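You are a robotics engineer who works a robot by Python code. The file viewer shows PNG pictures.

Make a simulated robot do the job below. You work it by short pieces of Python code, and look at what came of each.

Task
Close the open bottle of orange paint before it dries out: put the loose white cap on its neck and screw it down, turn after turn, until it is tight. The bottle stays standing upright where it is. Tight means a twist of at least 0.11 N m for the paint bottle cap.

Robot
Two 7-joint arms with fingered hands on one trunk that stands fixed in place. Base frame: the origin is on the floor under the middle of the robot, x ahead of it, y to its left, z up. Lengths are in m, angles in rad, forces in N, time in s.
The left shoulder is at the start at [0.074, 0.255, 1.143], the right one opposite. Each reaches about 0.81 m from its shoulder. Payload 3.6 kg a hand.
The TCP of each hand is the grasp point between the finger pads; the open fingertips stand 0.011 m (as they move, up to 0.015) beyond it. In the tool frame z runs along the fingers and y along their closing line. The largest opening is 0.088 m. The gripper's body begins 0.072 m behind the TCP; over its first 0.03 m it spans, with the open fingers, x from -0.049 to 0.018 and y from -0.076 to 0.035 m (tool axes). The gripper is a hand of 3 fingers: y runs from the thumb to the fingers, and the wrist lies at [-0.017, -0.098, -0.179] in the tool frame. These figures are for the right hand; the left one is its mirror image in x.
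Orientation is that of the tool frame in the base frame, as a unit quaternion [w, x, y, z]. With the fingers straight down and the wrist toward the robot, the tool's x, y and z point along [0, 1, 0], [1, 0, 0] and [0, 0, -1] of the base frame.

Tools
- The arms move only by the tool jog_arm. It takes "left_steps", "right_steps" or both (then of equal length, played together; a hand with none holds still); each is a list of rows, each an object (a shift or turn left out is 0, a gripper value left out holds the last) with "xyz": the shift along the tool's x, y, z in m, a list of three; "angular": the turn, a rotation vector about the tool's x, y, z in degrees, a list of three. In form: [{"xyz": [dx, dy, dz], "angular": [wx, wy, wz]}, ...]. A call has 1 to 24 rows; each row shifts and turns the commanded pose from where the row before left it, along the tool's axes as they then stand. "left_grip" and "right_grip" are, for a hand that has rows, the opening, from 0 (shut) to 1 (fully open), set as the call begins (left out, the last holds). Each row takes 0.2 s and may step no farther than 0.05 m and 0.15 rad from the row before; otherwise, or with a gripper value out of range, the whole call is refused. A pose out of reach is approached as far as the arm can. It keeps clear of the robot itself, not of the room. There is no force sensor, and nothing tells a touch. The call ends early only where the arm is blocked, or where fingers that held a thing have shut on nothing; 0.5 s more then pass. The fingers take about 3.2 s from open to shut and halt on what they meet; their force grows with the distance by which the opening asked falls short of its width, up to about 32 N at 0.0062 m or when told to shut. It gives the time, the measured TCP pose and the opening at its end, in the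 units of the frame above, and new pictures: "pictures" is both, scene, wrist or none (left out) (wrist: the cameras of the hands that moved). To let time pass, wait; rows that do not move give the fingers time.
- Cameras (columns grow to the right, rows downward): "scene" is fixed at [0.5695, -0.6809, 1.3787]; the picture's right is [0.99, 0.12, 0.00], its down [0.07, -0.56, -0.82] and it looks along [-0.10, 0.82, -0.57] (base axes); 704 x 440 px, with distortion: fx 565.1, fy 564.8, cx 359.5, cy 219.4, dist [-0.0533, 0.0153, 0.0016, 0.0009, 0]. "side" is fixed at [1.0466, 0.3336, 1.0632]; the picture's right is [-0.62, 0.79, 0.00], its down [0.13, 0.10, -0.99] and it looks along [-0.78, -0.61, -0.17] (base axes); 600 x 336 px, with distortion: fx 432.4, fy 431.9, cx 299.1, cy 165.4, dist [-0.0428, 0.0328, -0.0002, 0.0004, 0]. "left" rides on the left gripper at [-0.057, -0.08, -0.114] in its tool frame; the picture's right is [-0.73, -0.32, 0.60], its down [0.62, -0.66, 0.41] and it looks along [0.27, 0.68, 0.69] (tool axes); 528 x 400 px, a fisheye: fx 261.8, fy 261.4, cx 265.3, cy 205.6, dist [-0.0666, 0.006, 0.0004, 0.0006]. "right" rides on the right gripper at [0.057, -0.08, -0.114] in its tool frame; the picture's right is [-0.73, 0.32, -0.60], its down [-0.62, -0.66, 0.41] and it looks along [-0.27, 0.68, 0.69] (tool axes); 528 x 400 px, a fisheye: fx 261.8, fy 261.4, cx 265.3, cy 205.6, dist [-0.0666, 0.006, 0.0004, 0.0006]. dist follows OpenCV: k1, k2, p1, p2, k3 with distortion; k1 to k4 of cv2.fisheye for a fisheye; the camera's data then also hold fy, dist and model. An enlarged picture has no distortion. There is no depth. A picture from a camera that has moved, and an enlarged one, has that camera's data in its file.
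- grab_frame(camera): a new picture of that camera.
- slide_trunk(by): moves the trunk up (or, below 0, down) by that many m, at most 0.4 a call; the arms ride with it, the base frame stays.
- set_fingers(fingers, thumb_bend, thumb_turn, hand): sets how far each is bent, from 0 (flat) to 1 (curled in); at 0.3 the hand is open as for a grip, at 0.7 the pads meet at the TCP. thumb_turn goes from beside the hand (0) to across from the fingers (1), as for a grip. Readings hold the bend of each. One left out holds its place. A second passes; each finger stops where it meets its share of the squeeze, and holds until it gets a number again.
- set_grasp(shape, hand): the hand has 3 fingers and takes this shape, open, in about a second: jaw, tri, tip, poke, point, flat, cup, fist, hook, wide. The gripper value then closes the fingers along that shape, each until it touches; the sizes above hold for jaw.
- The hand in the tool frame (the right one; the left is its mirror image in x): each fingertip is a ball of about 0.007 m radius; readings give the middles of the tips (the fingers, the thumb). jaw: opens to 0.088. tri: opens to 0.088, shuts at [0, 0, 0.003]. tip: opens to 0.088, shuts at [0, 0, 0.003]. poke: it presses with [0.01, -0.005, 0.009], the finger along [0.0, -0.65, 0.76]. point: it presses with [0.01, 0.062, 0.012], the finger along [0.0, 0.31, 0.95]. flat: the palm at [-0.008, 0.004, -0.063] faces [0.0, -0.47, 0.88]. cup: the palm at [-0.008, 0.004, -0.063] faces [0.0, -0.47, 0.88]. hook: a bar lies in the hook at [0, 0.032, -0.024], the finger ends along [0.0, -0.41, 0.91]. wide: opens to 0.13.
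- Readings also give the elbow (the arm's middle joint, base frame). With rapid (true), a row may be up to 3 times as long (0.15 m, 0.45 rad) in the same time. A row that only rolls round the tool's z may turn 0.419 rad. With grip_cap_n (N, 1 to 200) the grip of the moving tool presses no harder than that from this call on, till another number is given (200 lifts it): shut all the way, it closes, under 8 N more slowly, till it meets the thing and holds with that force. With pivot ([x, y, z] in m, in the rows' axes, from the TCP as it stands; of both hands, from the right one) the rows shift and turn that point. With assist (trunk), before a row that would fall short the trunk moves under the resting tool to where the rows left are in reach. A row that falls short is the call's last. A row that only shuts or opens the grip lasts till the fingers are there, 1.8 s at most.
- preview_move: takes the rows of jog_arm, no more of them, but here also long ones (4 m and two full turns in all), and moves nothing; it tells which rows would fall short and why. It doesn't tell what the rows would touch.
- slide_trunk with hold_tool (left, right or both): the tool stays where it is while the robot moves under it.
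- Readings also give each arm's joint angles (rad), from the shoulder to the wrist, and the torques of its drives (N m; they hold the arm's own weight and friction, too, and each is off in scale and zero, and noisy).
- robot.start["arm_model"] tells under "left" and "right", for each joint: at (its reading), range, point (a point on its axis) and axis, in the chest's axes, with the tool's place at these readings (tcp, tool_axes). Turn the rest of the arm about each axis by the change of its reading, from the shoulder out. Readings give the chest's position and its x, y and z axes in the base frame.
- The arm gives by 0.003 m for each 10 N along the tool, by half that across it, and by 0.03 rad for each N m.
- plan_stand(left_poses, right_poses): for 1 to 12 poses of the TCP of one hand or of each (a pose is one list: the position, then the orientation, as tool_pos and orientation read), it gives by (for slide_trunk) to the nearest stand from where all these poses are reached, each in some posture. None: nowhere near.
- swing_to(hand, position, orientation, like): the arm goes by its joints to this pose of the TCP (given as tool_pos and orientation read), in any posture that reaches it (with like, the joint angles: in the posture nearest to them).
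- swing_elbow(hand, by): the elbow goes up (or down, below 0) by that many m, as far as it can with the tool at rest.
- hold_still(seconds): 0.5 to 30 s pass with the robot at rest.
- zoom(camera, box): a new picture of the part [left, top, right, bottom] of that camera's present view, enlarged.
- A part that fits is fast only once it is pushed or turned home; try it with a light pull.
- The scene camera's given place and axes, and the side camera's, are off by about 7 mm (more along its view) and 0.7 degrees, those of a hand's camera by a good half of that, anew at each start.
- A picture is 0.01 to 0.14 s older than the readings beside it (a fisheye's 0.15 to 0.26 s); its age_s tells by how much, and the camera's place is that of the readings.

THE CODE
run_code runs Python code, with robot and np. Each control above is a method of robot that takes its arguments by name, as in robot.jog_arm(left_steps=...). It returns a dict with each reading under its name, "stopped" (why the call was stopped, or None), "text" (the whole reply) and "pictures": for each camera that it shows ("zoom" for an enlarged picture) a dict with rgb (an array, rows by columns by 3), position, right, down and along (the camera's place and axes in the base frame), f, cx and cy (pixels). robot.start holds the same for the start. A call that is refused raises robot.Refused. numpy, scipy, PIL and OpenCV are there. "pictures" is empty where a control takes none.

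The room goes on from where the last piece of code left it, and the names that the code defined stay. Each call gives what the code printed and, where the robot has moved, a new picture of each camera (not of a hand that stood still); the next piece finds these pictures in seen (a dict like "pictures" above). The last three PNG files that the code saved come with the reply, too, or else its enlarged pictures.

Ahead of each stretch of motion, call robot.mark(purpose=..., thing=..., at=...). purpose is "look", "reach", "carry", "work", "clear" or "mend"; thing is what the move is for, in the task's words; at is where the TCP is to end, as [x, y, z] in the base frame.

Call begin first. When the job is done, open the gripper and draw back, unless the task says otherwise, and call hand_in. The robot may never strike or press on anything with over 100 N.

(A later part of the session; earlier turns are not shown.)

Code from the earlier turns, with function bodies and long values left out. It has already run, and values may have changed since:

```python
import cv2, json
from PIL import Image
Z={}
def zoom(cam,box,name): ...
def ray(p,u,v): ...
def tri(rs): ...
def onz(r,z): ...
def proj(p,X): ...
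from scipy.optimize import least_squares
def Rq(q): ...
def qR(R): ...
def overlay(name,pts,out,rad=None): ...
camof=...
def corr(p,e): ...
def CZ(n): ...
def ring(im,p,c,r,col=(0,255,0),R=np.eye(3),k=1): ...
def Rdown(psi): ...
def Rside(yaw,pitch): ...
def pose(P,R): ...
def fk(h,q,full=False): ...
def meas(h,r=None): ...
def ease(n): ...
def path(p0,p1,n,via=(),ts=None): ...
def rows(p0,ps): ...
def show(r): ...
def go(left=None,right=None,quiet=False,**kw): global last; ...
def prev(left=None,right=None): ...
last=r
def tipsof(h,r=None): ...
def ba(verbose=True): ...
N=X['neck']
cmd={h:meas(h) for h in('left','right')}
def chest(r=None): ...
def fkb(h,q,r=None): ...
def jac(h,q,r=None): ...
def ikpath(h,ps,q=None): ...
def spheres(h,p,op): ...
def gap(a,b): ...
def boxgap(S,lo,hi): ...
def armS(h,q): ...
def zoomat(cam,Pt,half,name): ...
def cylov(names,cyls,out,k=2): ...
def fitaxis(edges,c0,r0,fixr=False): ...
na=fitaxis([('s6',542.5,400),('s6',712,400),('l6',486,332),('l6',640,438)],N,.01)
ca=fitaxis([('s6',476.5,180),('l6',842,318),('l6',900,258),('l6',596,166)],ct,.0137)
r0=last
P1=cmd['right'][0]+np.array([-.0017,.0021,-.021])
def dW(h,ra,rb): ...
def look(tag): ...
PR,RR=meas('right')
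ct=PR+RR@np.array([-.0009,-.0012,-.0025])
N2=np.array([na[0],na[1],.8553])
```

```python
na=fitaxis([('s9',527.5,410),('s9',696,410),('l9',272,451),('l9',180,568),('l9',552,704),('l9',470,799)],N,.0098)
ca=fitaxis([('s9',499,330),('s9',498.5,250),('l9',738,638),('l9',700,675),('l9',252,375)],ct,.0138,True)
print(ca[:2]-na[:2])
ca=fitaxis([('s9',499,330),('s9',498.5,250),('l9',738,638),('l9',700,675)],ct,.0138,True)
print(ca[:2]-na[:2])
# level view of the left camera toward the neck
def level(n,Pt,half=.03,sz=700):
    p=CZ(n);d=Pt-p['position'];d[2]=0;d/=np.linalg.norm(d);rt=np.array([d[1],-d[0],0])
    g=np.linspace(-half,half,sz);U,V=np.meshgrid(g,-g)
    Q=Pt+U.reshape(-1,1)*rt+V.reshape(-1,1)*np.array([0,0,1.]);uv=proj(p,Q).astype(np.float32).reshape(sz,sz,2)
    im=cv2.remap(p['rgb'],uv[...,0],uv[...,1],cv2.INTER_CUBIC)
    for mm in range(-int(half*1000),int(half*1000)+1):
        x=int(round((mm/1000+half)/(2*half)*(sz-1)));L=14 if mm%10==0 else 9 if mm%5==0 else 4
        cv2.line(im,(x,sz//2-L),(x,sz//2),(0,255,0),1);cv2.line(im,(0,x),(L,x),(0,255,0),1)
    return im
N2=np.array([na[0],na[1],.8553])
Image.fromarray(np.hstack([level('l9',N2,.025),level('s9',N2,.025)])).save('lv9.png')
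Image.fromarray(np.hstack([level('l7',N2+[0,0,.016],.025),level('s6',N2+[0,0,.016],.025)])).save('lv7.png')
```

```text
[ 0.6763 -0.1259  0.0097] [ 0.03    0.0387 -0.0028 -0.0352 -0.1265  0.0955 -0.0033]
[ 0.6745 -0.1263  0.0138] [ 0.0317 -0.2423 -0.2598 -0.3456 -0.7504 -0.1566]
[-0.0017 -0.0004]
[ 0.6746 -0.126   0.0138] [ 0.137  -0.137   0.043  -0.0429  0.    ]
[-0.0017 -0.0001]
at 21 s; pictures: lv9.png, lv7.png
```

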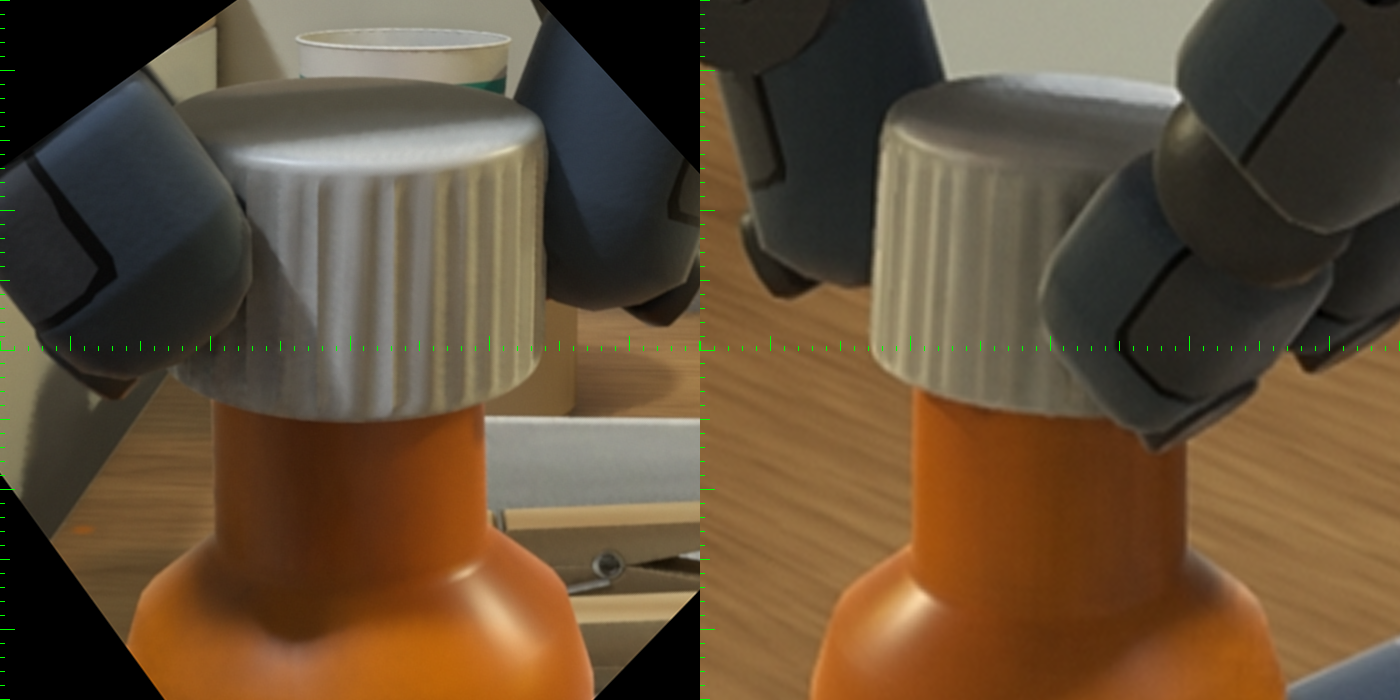

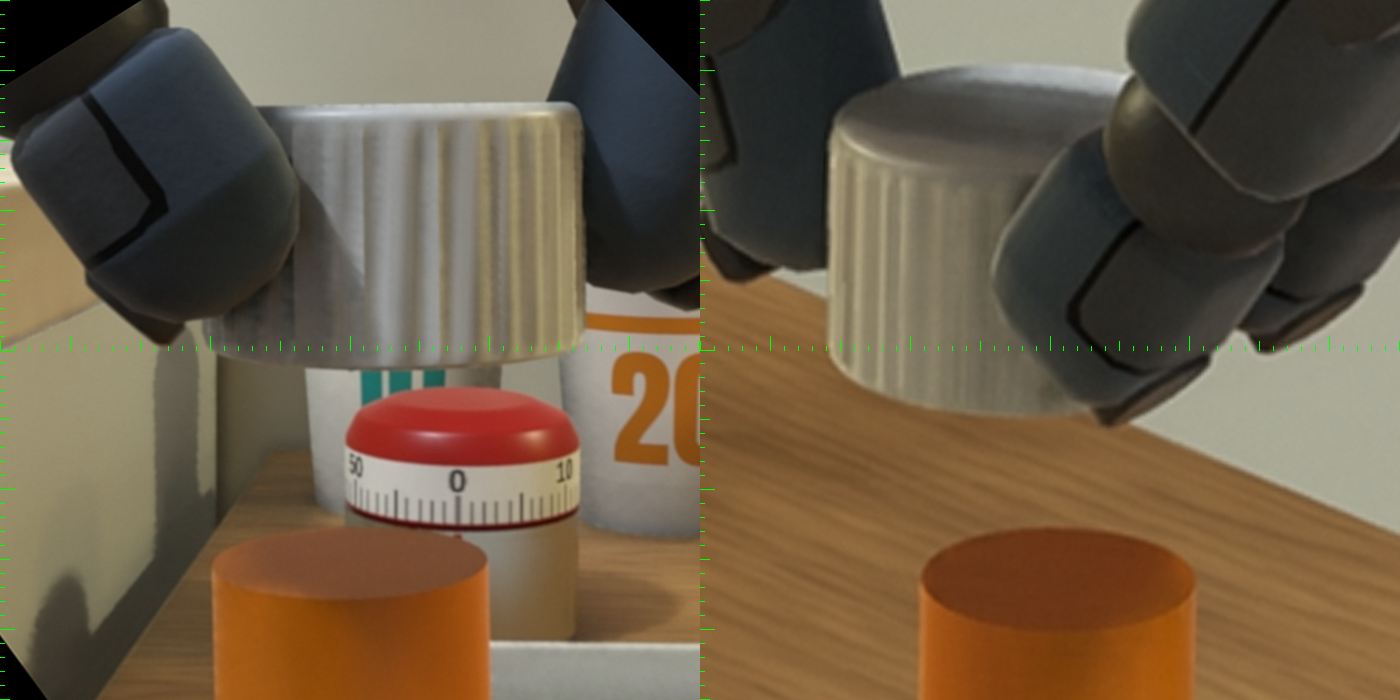

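```python
Pc=cmd['right'][0];Rr=Rdown(105);d=np.array([.0014,.0004,0])
robot.mark(purpose='carry',thing='white cap',at=(Pc+d).tolist())
go(right=[(Pc+d*.4+[0,0,.003],Rr),(Pc+d+[0,0,.004],Rr),(Pc+d+[0,0,.002],Rr),(Pc+d,Rr)]);
print('wrench on right',dW('right',r0,last),'left',dW('left',r0,last))
def look(tag,half=.028):
    a=robot.zoom(camera='left',box=[250,105,410,265])['pictures']['zoom'];b=robot.zoom(camera='side',box=[154,212,254,268])['pictures']['zoom']
    Z['l'+tag]=a;Z['s'+tag]=b;camof['l'+tag]='left';camof['s'+tag]='side'
    Image.fromarray(np.hstack([level('l'+tag,N2,half),level('s'+tag,N2,half)])).save('look'+tag+'.png')
look('10',.025)
```

```text
t 21.9 stopped None chest [0.1437, -0.0011, 0.9439] [0.9316, 0.0003, -0.3636]
left [ 0.6752 -0.1245  0.8009] err [ 0.469   1.3609 -1.6847] rot err [-0.02 -0.01 -0.21] psi 54.8 w 0.0235 [0.6, 0.6, 1.0] 
   tips [[-0.01, 0.0179, 0.0035], [0.0101, 0.0182, 0.0037], [-0.0005, -0.0237, 0.0026]] 
   q [1.468, -0.143, -1.393, 1.464, -0.269, -1.613, 2.794] tau [10.38, -4.15, 5.56, 2.05, -0.49, 0.16, 0.06] elbow [0.4329, 0.1832, 0.8046]
right [ 0.6767 -0.1252  0.864 ] err [ 1.2758 -0.4229  0.5198] rot err [-0.21 -0.14  0.06] psi 105.1 w 0.0156 [0.64, 0.61, 1.0] 
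   tips [[0.0096, 0.0134, 0.0033], [-0.0102, 0.0132, 0.0031], [-0.0002, -0.0201, 0.0032]] 
   q [1.873, 0.272, -0.909, 0.895, 1.719, -1.791, -1.131] tau [20.42, -0.59, 2.96, 1.38, 0.36, 0.18, -0.14] elbow [0.4641, -0.3172, 0.9378]
wrench on right [-1.0276 -0.118   0.7957 -0.0303 -0.0203 -0.043 ] left [-0.6905  0.9936  0.3472 -0.0046  0.0563 -0.1496]
at 22 s; pictures: scene, right, side, look10.png
```

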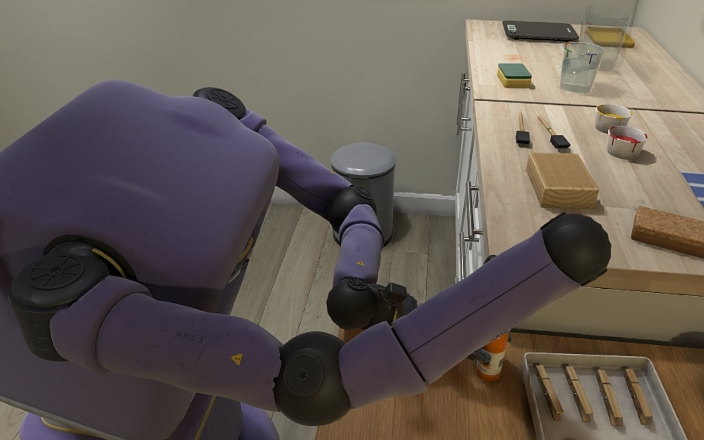

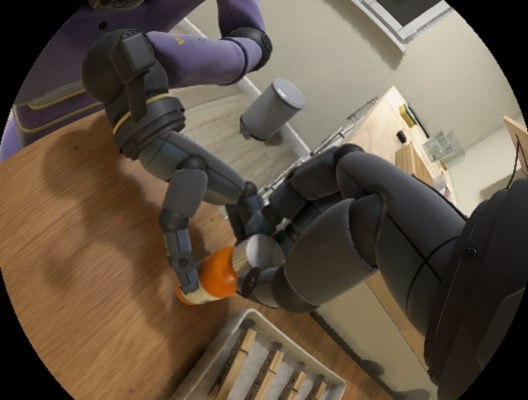

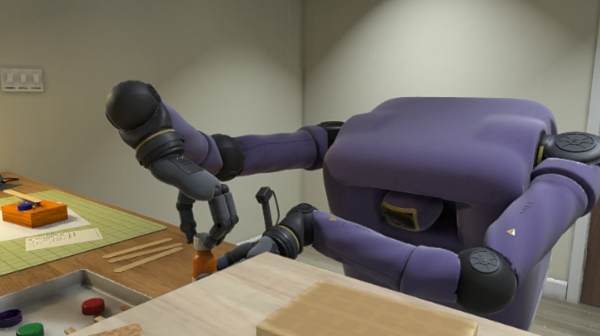

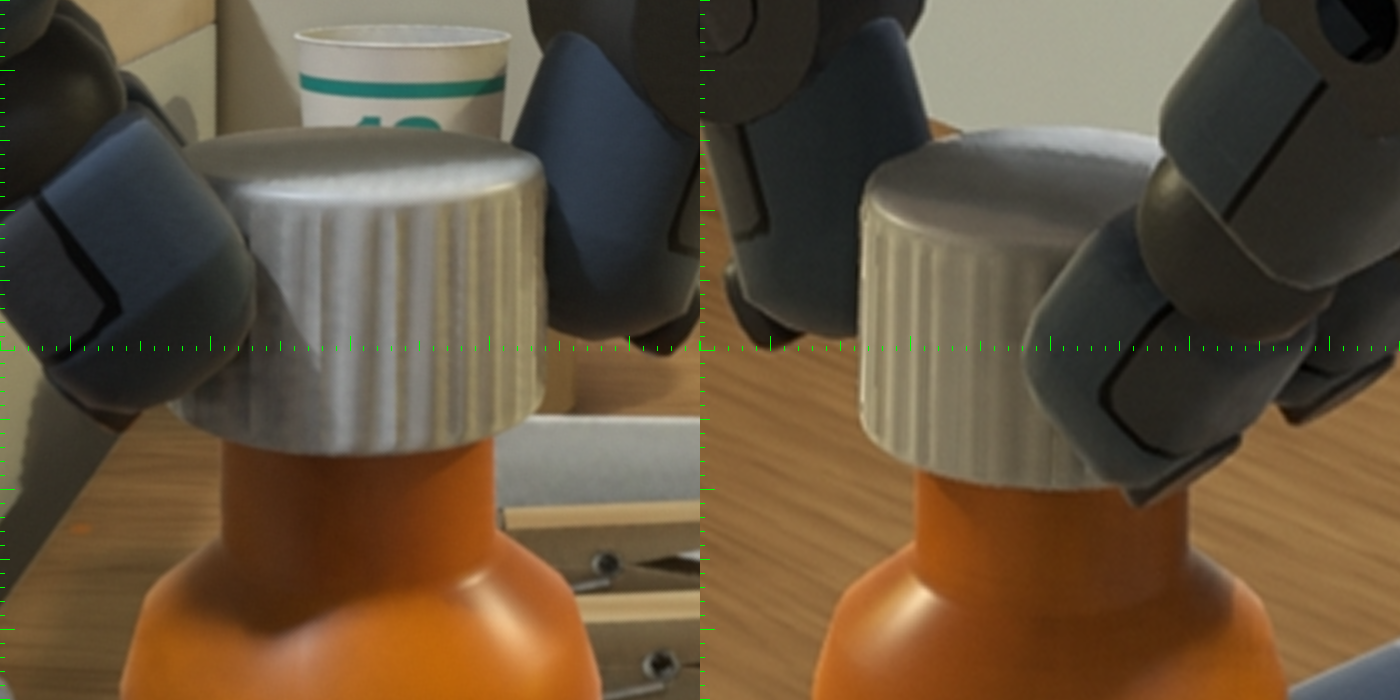

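```python
Pc=cmd['right'][0];P2=Pc+[0,0,-.0055]
robot.mark(purpose='carry',thing='white cap',at=P2.tolist())
go(right=path(cmd['right'],(P2,Rr),3));
print('wrench on right',dW('right',r0,last),'left',dW('left',r0,last))
look('11',.025)
```

```text
t 22.9 stopped None chest [0.1436, -0.0011, 0.944] [0.9316, 0.0003, -0.3634]
left [ 0.6753 -0.1243  0.8009] err [ 0.569   1.5609 -1.6847] rot err [-0.02 -0.01 -0.21] psi 54.8 w 0.0235 [0.6, 0.6, 1.0] 
   tips [[-0.01, 0.0179, 0.0035], [0.0101, 0.0182, 0.0037], [-0.0005, -0.0237, 0.0026]] 
   q [1.468, -0.143, -1.393, 1.464, -0.269, -1.614, 2.794] tau [10.31, -3.81, 5.56, 2.61, -0.5, 0.13, 0.03] elbow [0.4329, 0.1832, 0.8046]
right [ 0.6756 -0.124   0.8587] err [0.1758 0.7771 0.7198] rot err [-0.33 -0.16  0.06] psi 105.1 w 0.0156 [0.64, 0.61, 1.0] 
   tips [[0.0096, 0.0134, 0.0033], [-0.0102, 0.0132, 0.0031], [-0.0002, -0.0201, 0.0032]] 
   q [1.861, 0.276, -0.909, 0.908, 1.716, -1.784, -1.131] tau [20.16, -0.2, 3.3, 1.66, 0.44, 0.16, -0.06] elbow [0.4644, -0.3191, 0.933]
wrench on right [-0.1533 -0.1733  0.1792 -0.0269  0.039   0.0496] left [ 1.3556 -0.9963 -0.1878  0.017   0.0324  0.1729]
at 23 s; pictures: scene, right, side, look11.png
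```

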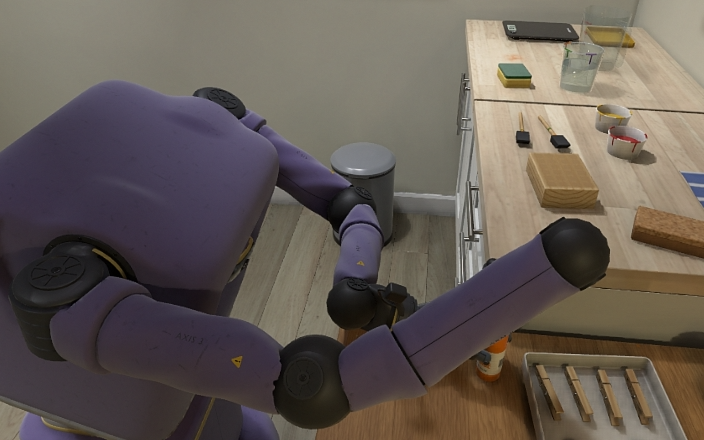

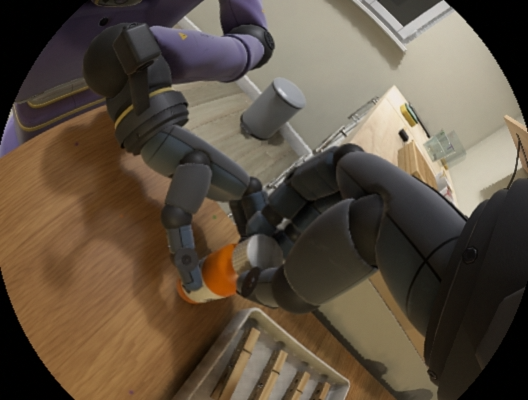

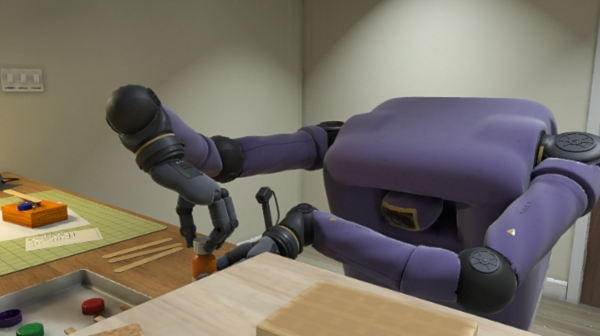

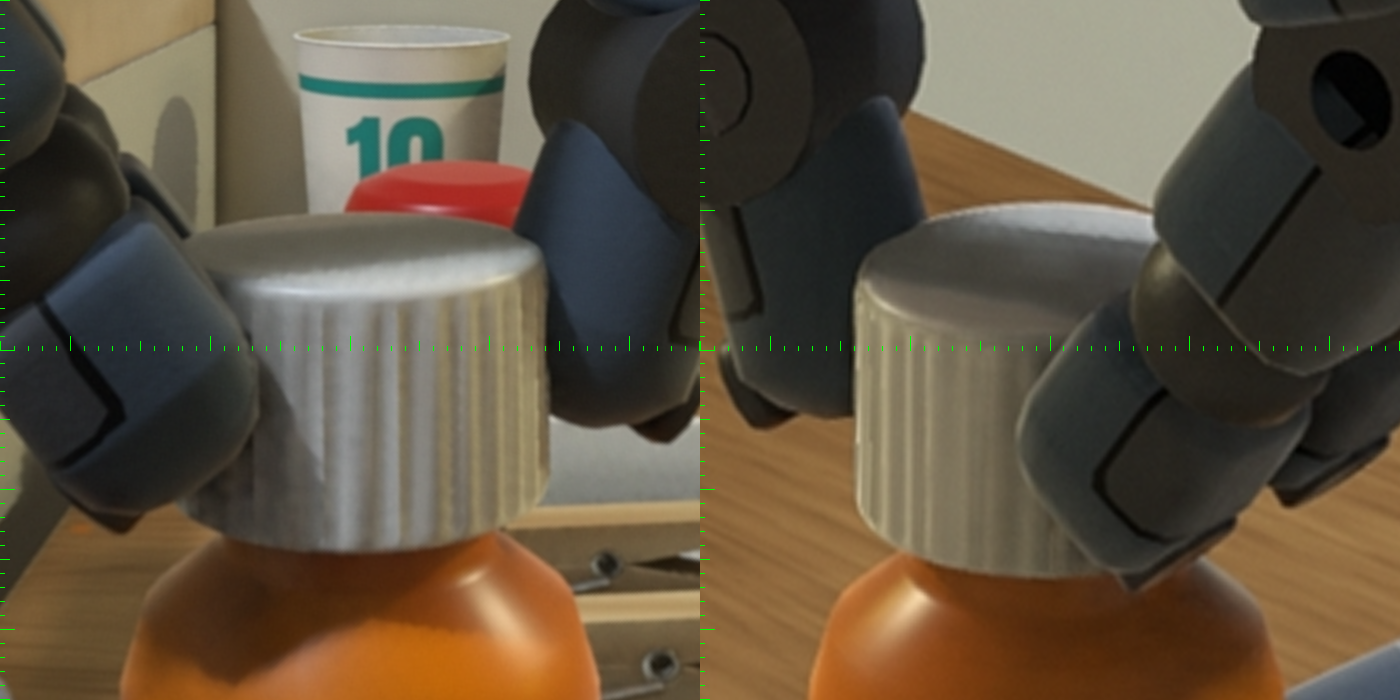

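```python
Pc=cmd['right'][0];P2=Pc+[0,0,-.003]
robot.mark(purpose='carry',thing='white cap',at=P2.tolist())
go(right=path(cmd['right'],(P2,Rr),2));
print('wrench on right',dW('right',r0,last),'left',dW('left',r0,last))
look('12',.025)
```

```text
t 23.6 stopped None chest [0.1432, -0.0011, 0.9441] [0.9318, 0.0002, -0.363]
left [ 0.6752 -0.1242  0.8009] err [ 0.469   1.6609 -1.6847] rot err [-0.02 -0.01 -0.21] psi 54.8 w 0.0235 [0.6, 0.6, 1.0] 
   tips [[-0.01, 0.0179, 0.0035], [0.0101, 0.0191, 0.0045], [-0.0005, -0.0237, 0.0026]] 
   q [1.468, -0.143, -1.393, 1.464, -0.269, -1.613, 2.794] tau [10.15, -4.03, 5.64, 2.71, -0.51, 0.18, 0.02] elbow [0.4329, 0.1832, 0.8046]
right [ 0.6753 -0.124   0.8581] err [-0.1242  0.7771  3.1198] rot err [-0.31 -0.27  0.06] psi 105.1 w 0.0156 [0.64, 0.61, 1.0] 
   tips [[0.0096, 0.0134, 0.0033], [-0.0102, 0.0132, 0.0031], [-0.0002, -0.0201, 0.0032]] 
   q [1.857, 0.278, -0.908, 0.911, 1.714, -1.782, -1.131] tau [17.64, -0.37, 2.46, 1.47, 0.26, 0.15, -0.09] elbow [0.4618, -0.317, 0.9332]
wrench on right [ 0.1608 -1.0577  4.1752 -0.0707  0.0518  0.0601] left [ 1.4641 -0.8145 -0.3414  0.0115  0.0222  0.1814]
at 24 s; pictures: scene, side, look12.png
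```

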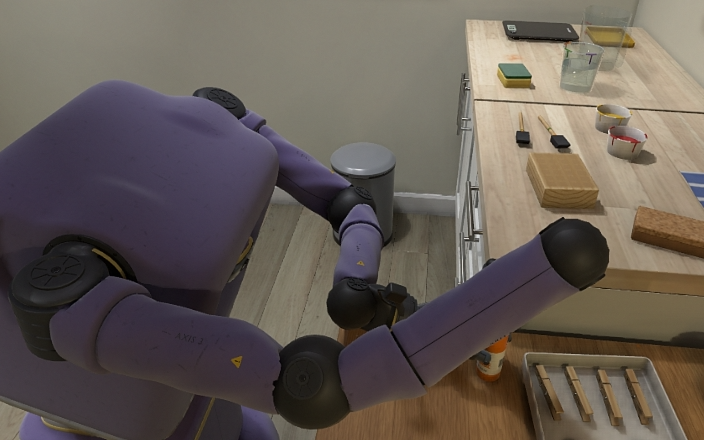

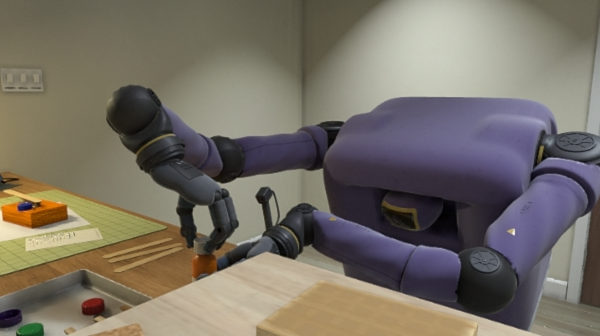

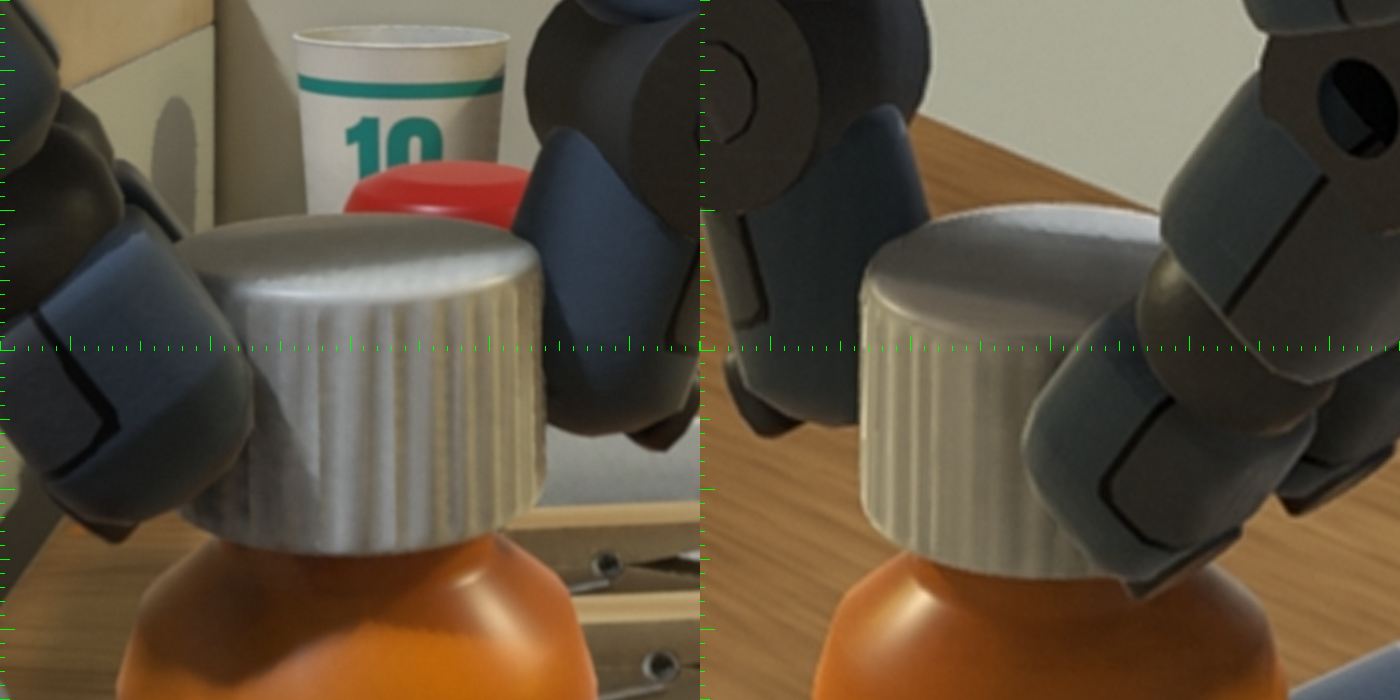

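```python
off=np.array([-.0002,-.001,0])
AX=cmd['right'][0]+cmd['right'][1]@off;print(AX)
def turn(p0,p1,z0,z1,n=None):
    n=n or int(np.ceil(abs(p1-p0)/8.4));o=[]
    for t in np.arange(1,n+1)/n:
        R=Rdown(p0+(p1-p0)*t);o.append((np.array([AX[0],AX[1],z0+(z1-z0)*t])-R@off,R))
    return o
z0=cmd['right'][0][2]
r=prev(right=turn(105,-90,z0,z0-.0012));assert 'every row' in r['text']
pr=turn(105,5,z0,z0-.0005)
robot.mark(purpose='work',thing='white cap',at=pr[-1][0].tolist())
go(right=pr);
print('left',dW('left',r0,last))
look('13',.025)
```

```text
[ 0.6759 -0.1257  0.855 ]
every row is in reach
right fingertips at the last pose, as now bent (base frame): [[0.686, -0.14, 0.852], [0.666, -0.14, 0.852], [0.676, -0.106, 0.852]]
t 26.4 stopped None chest [0.1432, -0.0011, 0.9439] [0.9317, 0.0002, -0.3631]
left [ 0.6752 -0.124   0.8011] err [ 0.469   1.8609 -1.4847] rot err [-0.17  0.04 -0.19] psi 54.8 w 0.0235 [0.6, 0.6, 1.0] 
   tips [[-0.01, 0.0191, 0.0048], [0.0101, 0.0191, 0.0045], [-0.0005, -0.0237, 0.0026]] 
   q [1.468, -0.141, -1.391, 1.466, -0.269, -1.613, 2.794] tau [10.17, -5.04, 5.47, 2.66, -0.42, 0.36, -0.01] elbow [0.4329, 0.1832, 0.8046]
right [ 0.6751 -0.1261  0.8574] err [-1.7549 -0.6951  2.9198] rot err [ 0.08 -0.08  0.43] psi 5.4 w 0.0155 [0.64, 0.61, 1.0] 
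   tips [[0.0096, 0.0134, 0.0033], [-0.0102, 0.0132, 0.0031], [-0.0006, -0.0197, 0.0027]] 
   q [1.808, 0.483, -1.066, 1.691, 0.937, -1.656, 0.913] tau [16.88, -1.2, 3.61, 0.71, 0.06, 0.2, -0.02] elbow [0.4445, -0.3777, 0.9148]
left [ 0.7478  1.4347  0.0108 -0.0348  0.0134 -0.0527]
at 26 s; pictures: scene, right, side, look13.png
```

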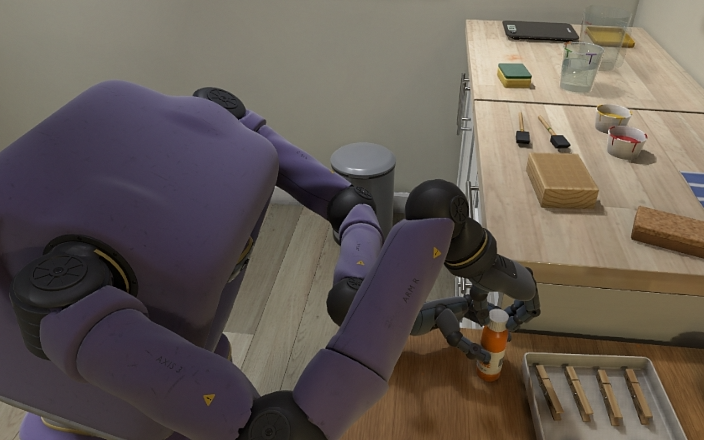

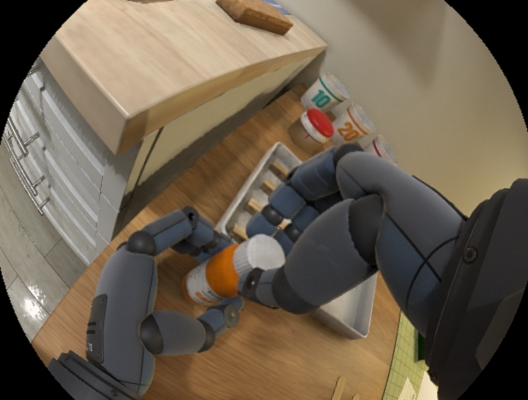

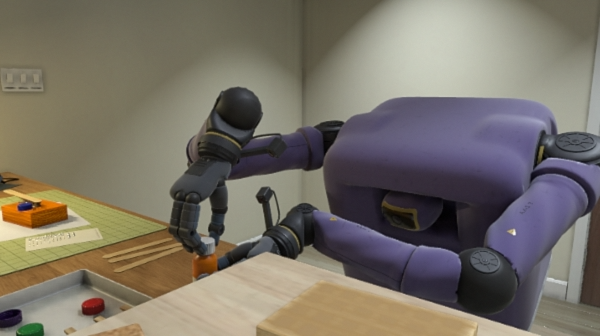

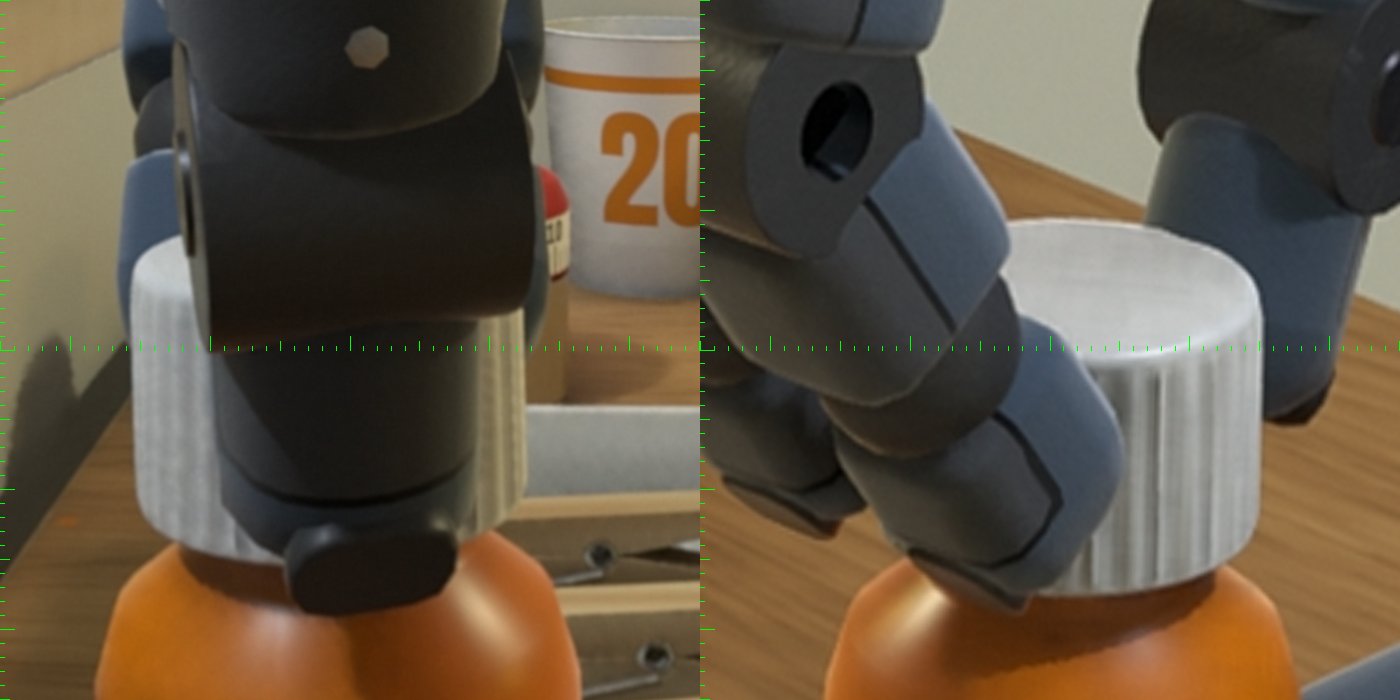

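```python
def label(tag):
    p=robot.zoom(camera='scene',box=[430,305,560,386])['pictures']['zoom'];Z['c'+tag]=p;camof['c'+tag]='scene'
    a=level('z13',N-[0,0,.05],.07,600);b=level('c'+tag,N-[0,0,.05],.07,600);Image.fromarray(np.hstack([a,b])).save('label'+tag+'.png')
label('13')
off=np.array([.0004,-.0016,0]);AX=np.array([.6757,-.1265,0])
def blend(ps,p0):
    R=Rdown(p0);e=cmd['right'][0]-(AX-R@off);e[2]=0;n=len(ps)
    return [(P+e*max(0,1-(i+1)/min(n,5)),R_) for i,(P,R_) in enumerate(ps)]
z0=cmd['right'][0][2]
pr=blend(turn(5,-87,z0,z0-.0005),5)
r=prev(right=pr);assert 'every row' in r['text']
robot.mark(purpose='work',thing='white cap',at=pr[-1][0].tolist())
go(right=pr);
print('left',dW('left',r0,last))
look('14',.025);label('14')
```

```text
every row is in reach
right fingertips at the last pose, as now bent (base frame): [[0.686, -0.141, 0.852], [0.666, -0.142, 0.852], [0.673, -0.108, 0.852]]
t 28.9 stopped None chest [0.1433, -0.0006, 0.9442] [0.9318, 0.0, -0.363]
left [ 0.6753 -0.124   0.801 ] err [ 0.569   1.8609 -1.5847] rot err [-0.11 -0.08 -0.1 ] psi 54.9 w 0.0235 [0.6, 0.6, 1.0] 
   tips [[-0.01, 0.0191, 0.0048], [0.0101, 0.0191, 0.0045], [-0.0005, -0.0237, 0.0026]] 
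   q [1.466, -0.143, -1.393, 1.464, -0.269, -1.611, 2.794] tau [10.71, -3.79, 5.59, 2.58, -0.32, 0.06, 0.0] elbow [0.4329, 0.1832, 0.8046]
right [ 0.6748 -0.1281  0.8562] err [-0.5843  0.0187  2.2198] rot err [-0.34 -0.12  0.32] psi -86.7 w 0.0164 [0.64, 0.6, 1.0] 
   tips [[0.0096, 0.0134, 0.0033], [-0.0102, 0.0132, 0.0031], [0.0, -0.0201, 0.0023]] 
   q [2.321, 0.051, -1.922, 1.059, 1.616, -1.976, 2.36] tau [17.93, 0.14, 3.39, -1.63, 0.0, -0.12, -0.04] elbow [0.4485, -0.2416, 1.0447]
left [ 1.5728 -1.2308  0.0281  0.0064 -0.0711  0.1842]
at 29 s; pictures: scene, right, side, label13.png, look14.png, label14.png
```

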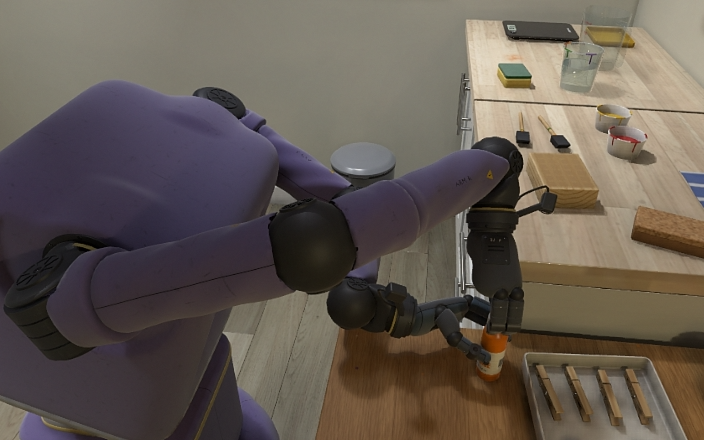

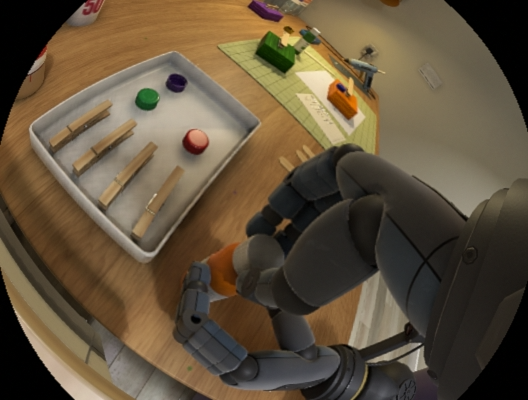

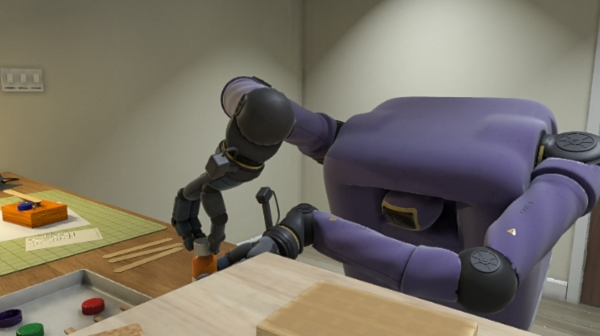

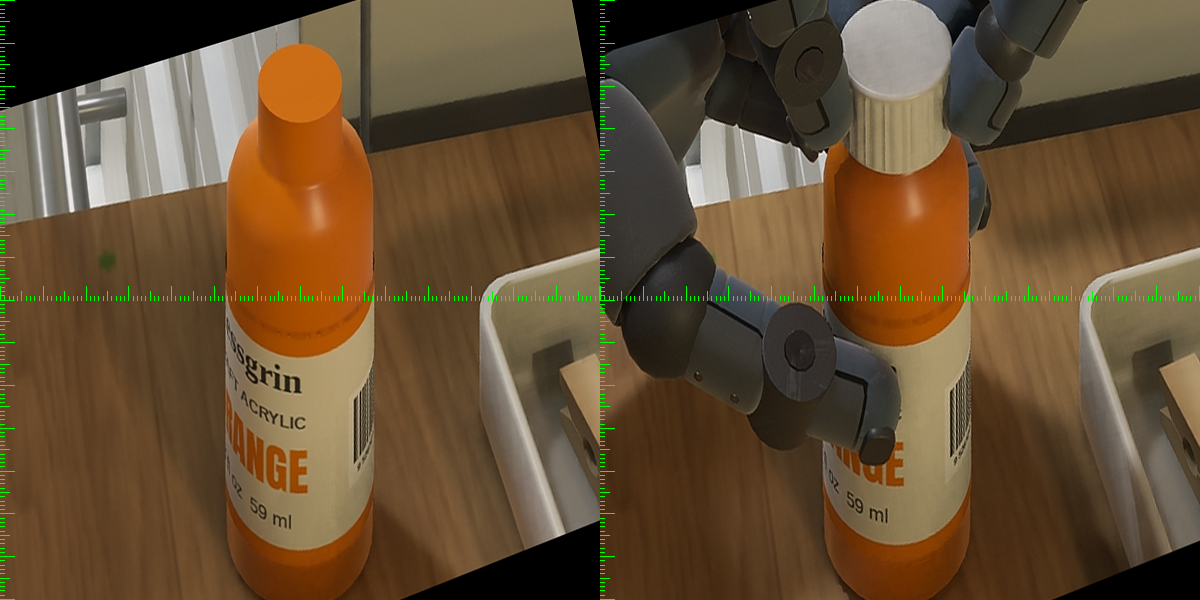

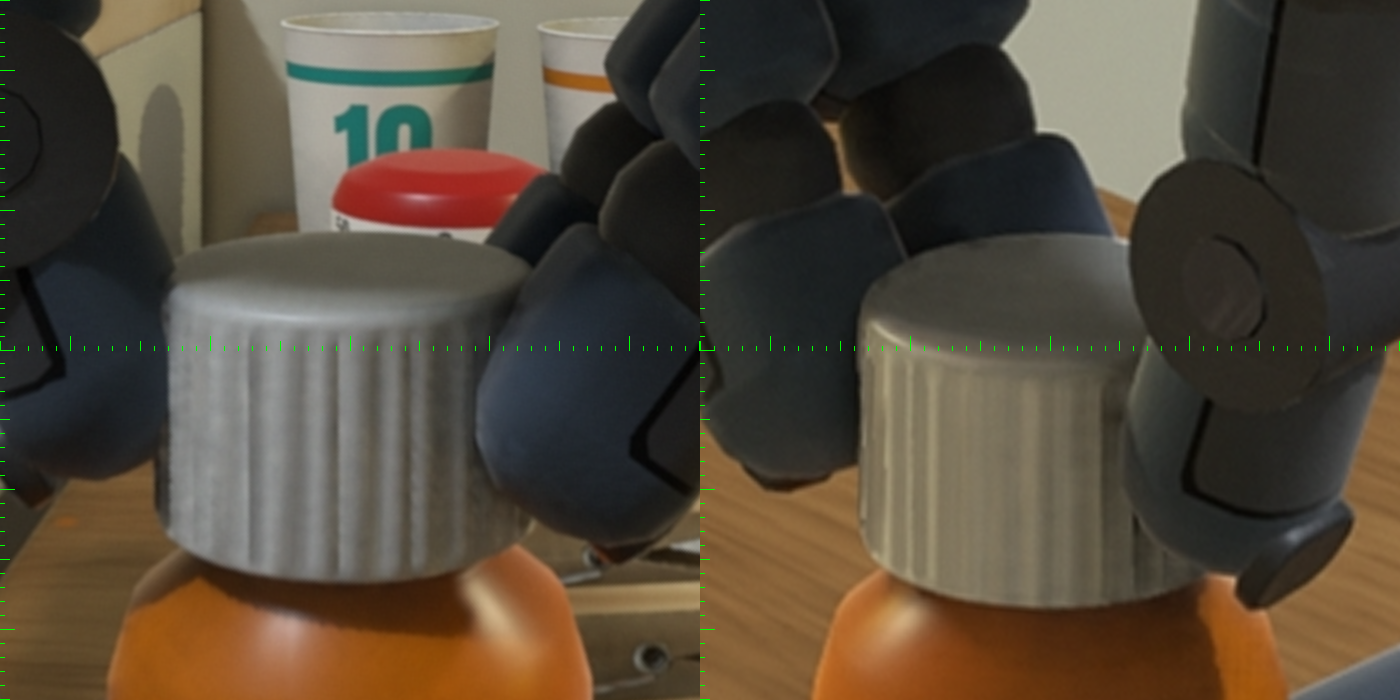

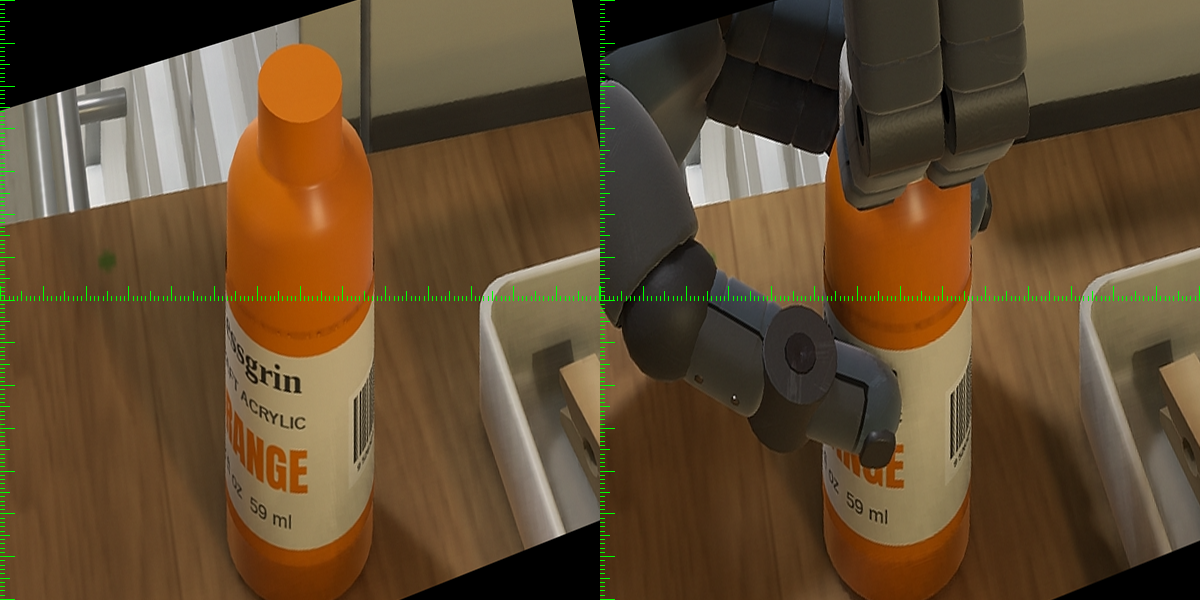

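```python
def back(p0,p1,z1):
    w=np.array([4,8]+[0]*11+[8,8,4],float);w[2:13]=(p1-p0-w.sum())/11;ps=p0+np.cumsum(w)
    Pa=cmd['right'][0];Pm=np.array([AX[0],AX[1],z1]);Pb=Pm-Rdown(p1)@off
    Ps=[(Pa+Pm)/2]+[Pm]*12+[Pm+(Pb-Pm)*t for t in(.4,.8,1)]
    return [(P,Rdown(p)) for P,p in zip(Ps,ps)]
pr=back(-87,100,0.855)
r=prev(right=pr);assert 'every row' in r['text']
robot.mark(purpose='work',thing='white cap',at=pr[-1][0].tolist())
go(right=[cmd['right']],right_grip=0.46);
assert last['right_width']>.035
go(right=pr);
rfree=last
look('15',.035)
```

```text
every row is in reach
right fingertips at the last pose, as now bent (base frame): [[0.663, -0.113, 0.853], [0.683, -0.109, 0.853], [0.679, -0.144, 0.854]]
t 30.8 stopped None chest [0.1434, -0.0007, 0.9442] [0.9318, 0.0001, -0.363]
left [ 0.6752 -0.1241  0.801 ] err [ 0.469   1.7609 -1.5847] rot err [-0.11 -0.08 -0.1 ] psi 54.9 w 0.0235 [0.6, 0.6, 1.0] 
   tips [[-0.01, 0.0178, 0.0041], [0.0101, 0.0191, 0.0045], [-0.0005, -0.0237, 0.0026]] 
   q [1.466, -0.143, -1.393, 1.464, -0.271, -1.613, 2.794] tau [10.51, -4.31, 5.73, 2.23, -0.48, 0.13, 0.05] elbow [0.4291, 0.1826, 0.8049]
right [ 0.6758 -0.1277  0.8551] err [0.4157 0.4187 1.1198] rot err [-0.34 -0.12  0.44] psi -86.6 w 0.0407 [0.51, 0.51, 1.0] 
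   tips [[0.0102, 0.0286, 0.0043], [-0.0094, 0.0273, 0.0047], [0.0007, -0.0285, 0.0039]] 
   q [2.32, 0.052, -1.92, 1.058, 1.613, -1.974, 2.354] tau [18.99, 0.26, 3.03, -1.82, -0.28, -0.24, -0.1] elbow [0.4491, -0.2455, 1.0474]
t 34.3 stopped None chest [0.1438, -0.0011, 0.9437] [0.9315, 0.0002, -0.3638]
left [ 0.6753 -0.1245  0.8009] err [ 0.569   1.3609 -1.6847] rot err [-0.11 -0.08 -0.1 ] psi 54.9 w 0.0235 [0.6, 0.6, 1.0] 
   tips [[-0.01, 0.0178, 0.0041], [0.0101, 0.0191, 0.0045], [-0.0005, -0.0237, 0.0026]] 
   q [1.468, -0.143, -1.393, 1.466, -0.271, -1.614, 2.794] tau [10.36, -4.05, 5.68, 2.24, -0.35, 0.03, 0.01] elbow [0.4339, 0.1823, 0.8068]
right [ 0.6749 -0.1244  0.8579] err [-0.9161  0.4548  2.9   ] rot err [0.  0.  0.1] psi 100.1 w 0.0405 [0.51, 0.52, 1.0] 
   tips [[0.0102, 0.0286, 0.0043], [-0.0094, 0.0273, 0.0047], [0.0007, -0.0279, 0.0029]] 
   q [2.065, 0.401, -1.445, 0.981, 2.155, -1.497, -1.121] tau [20.43, -0.67, 3.97, 0.23, 0.45, 0.04, -0.08] elbow [0.4522, -0.3475, 0.9775]
at 34 s; pictures: scene, right, side, look15.png
```

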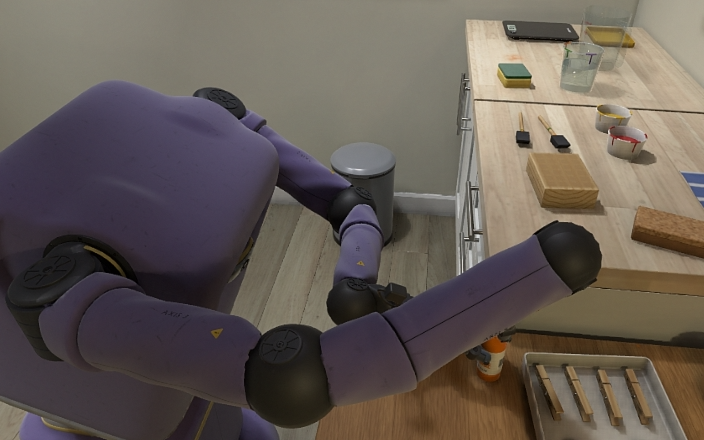

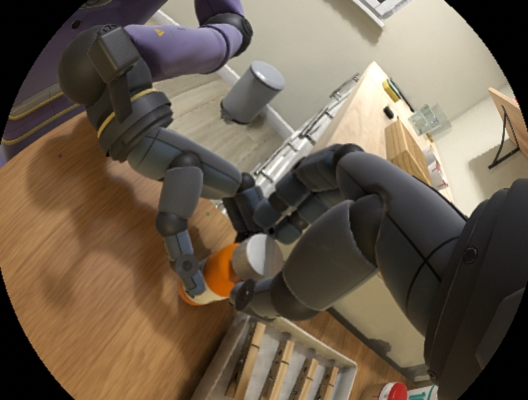

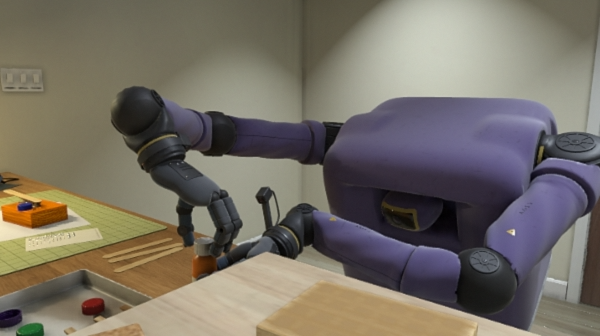

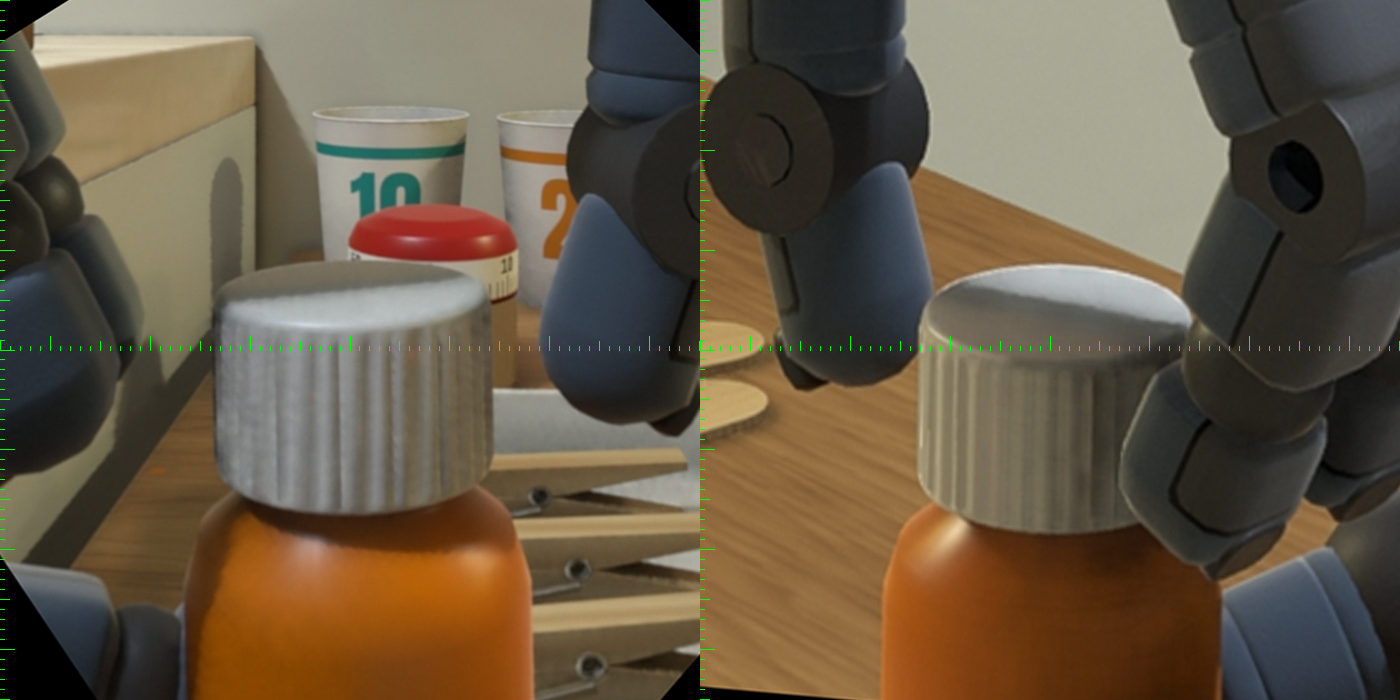

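```python
Pg=cmd['right'][0]+[0,0,-.0018]
pr=turn(100,10,Pg[2],Pg[2]-.0008)
robot.mark(purpose='work',thing='white cap',at=pr[-1][0].tolist())
go(right=path(cmd['right'],(Pg,Rdown(100)),2)+[(Pg,Rdown(100))]*4,right_grip=0.0);
rg=last
def capz(tag):
    p=robot.zoom(camera='right',box=[215,210,305,300])['pictures']['zoom'];Z['r'+tag]=p;camof['r'+tag]='right';return p['rgb']
a=capz('16')
assert last['right_width']<.02
go(right=pr);
b=capz('17');Image.fromarray(np.hstack([a,b])).save('capz.png')
print('left',dW('left',rfree,last))
look('17',.025);label('17')
```

```text
t 37.3 stopped None chest [0.1435, -0.0012, 0.9437] [0.9316, 0.0003, -0.3636]
left [ 0.6756 -0.1246  0.8009] err [ 0.869   1.2609 -1.6847] rot err [ 0.11  0.11 -0.14] psi 54.9 w 0.0223 [0.6, 0.6, 1.0] 
   tips [[-0.01, 0.0178, 0.0041], [0.0102, 0.0182, 0.0041], [-0.0005, -0.0237, 0.0026]] 
   q [1.47, -0.147, -1.393, 1.461, -0.269, -1.614, 2.791] tau [10.89, -4.2, 5.98, 2.43, -0.6, -0.01, 0.09] elbow [0.4326, 0.1797, 0.8077]
right [ 0.6764 -0.1248  0.8561] err [0.5839 0.0548 2.9   ] rot err [ 0.01 -0.11 -0.13] psi 99.9 w 0.016 [0.65, 0.62, 1.0] 
   tips [[0.01, 0.0129, 0.004], [-0.0103, 0.0135, 0.0034], [-0.0011, -0.0203, 0.0025]] 
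   q [2.063, 0.4, -1.445, 0.981, 2.152, -1.494, -1.117] tau [19.09, -0.56, 3.29, -0.25, 0.1, 0.03, -0.12] elbow [0.4521, -0.3506, 0.9799]
t 40.0 stopped None chest [0.1432, -0.0012, 0.9443] [0.9319, 0.0003, -0.3628]
left [ 0.6752 -0.1248  0.8011] err [ 0.469   1.0609 -1.4847] rot err [-0.04  0.09 -0.54] psi 54.5 w 0.0222 [0.59, 0.6, 1.0] 
   tips [[-0.0097, 0.0193, 0.0044], [0.0101, 0.0195, 0.0049], [-0.0005, -0.0237, 0.0026]] 
   q [1.48, -0.14, -1.407, 1.464, -0.255, -1.613, 2.805] tau [11.03, -2.95, 6.37, 2.39, -0.62, -0.08, 0.07] elbow [0.4339, 0.1813, 0.81]
right [ 0.6774 -0.1275  0.8543] err [ 0.0548 -0.8839  1.9   ] rot err [-0.15 -0.18  0.39] psi 10.4 w 0.0152 [0.65, 0.62, 1.0] 
   tips [[0.0104, 0.0133, 0.0027], [-0.01, 0.0125, 0.0031], [-0.0019, -0.0209, 0.0013]] 
   q [2.386, 0.56, -1.871, 1.689, 1.384, -1.096, 1.033] tau [16.0, -0.89, 4.24, -1.35, 0.11, -0.1, -0.01] elbow [0.4121, -0.397, 1.0512]
left [ 0.1265 -2.4691 -1.5456  0.0593 -0.0455  0.3224]
at 40 s; pictures: scene, right, side, capz.png, look17.png, label17.png
```

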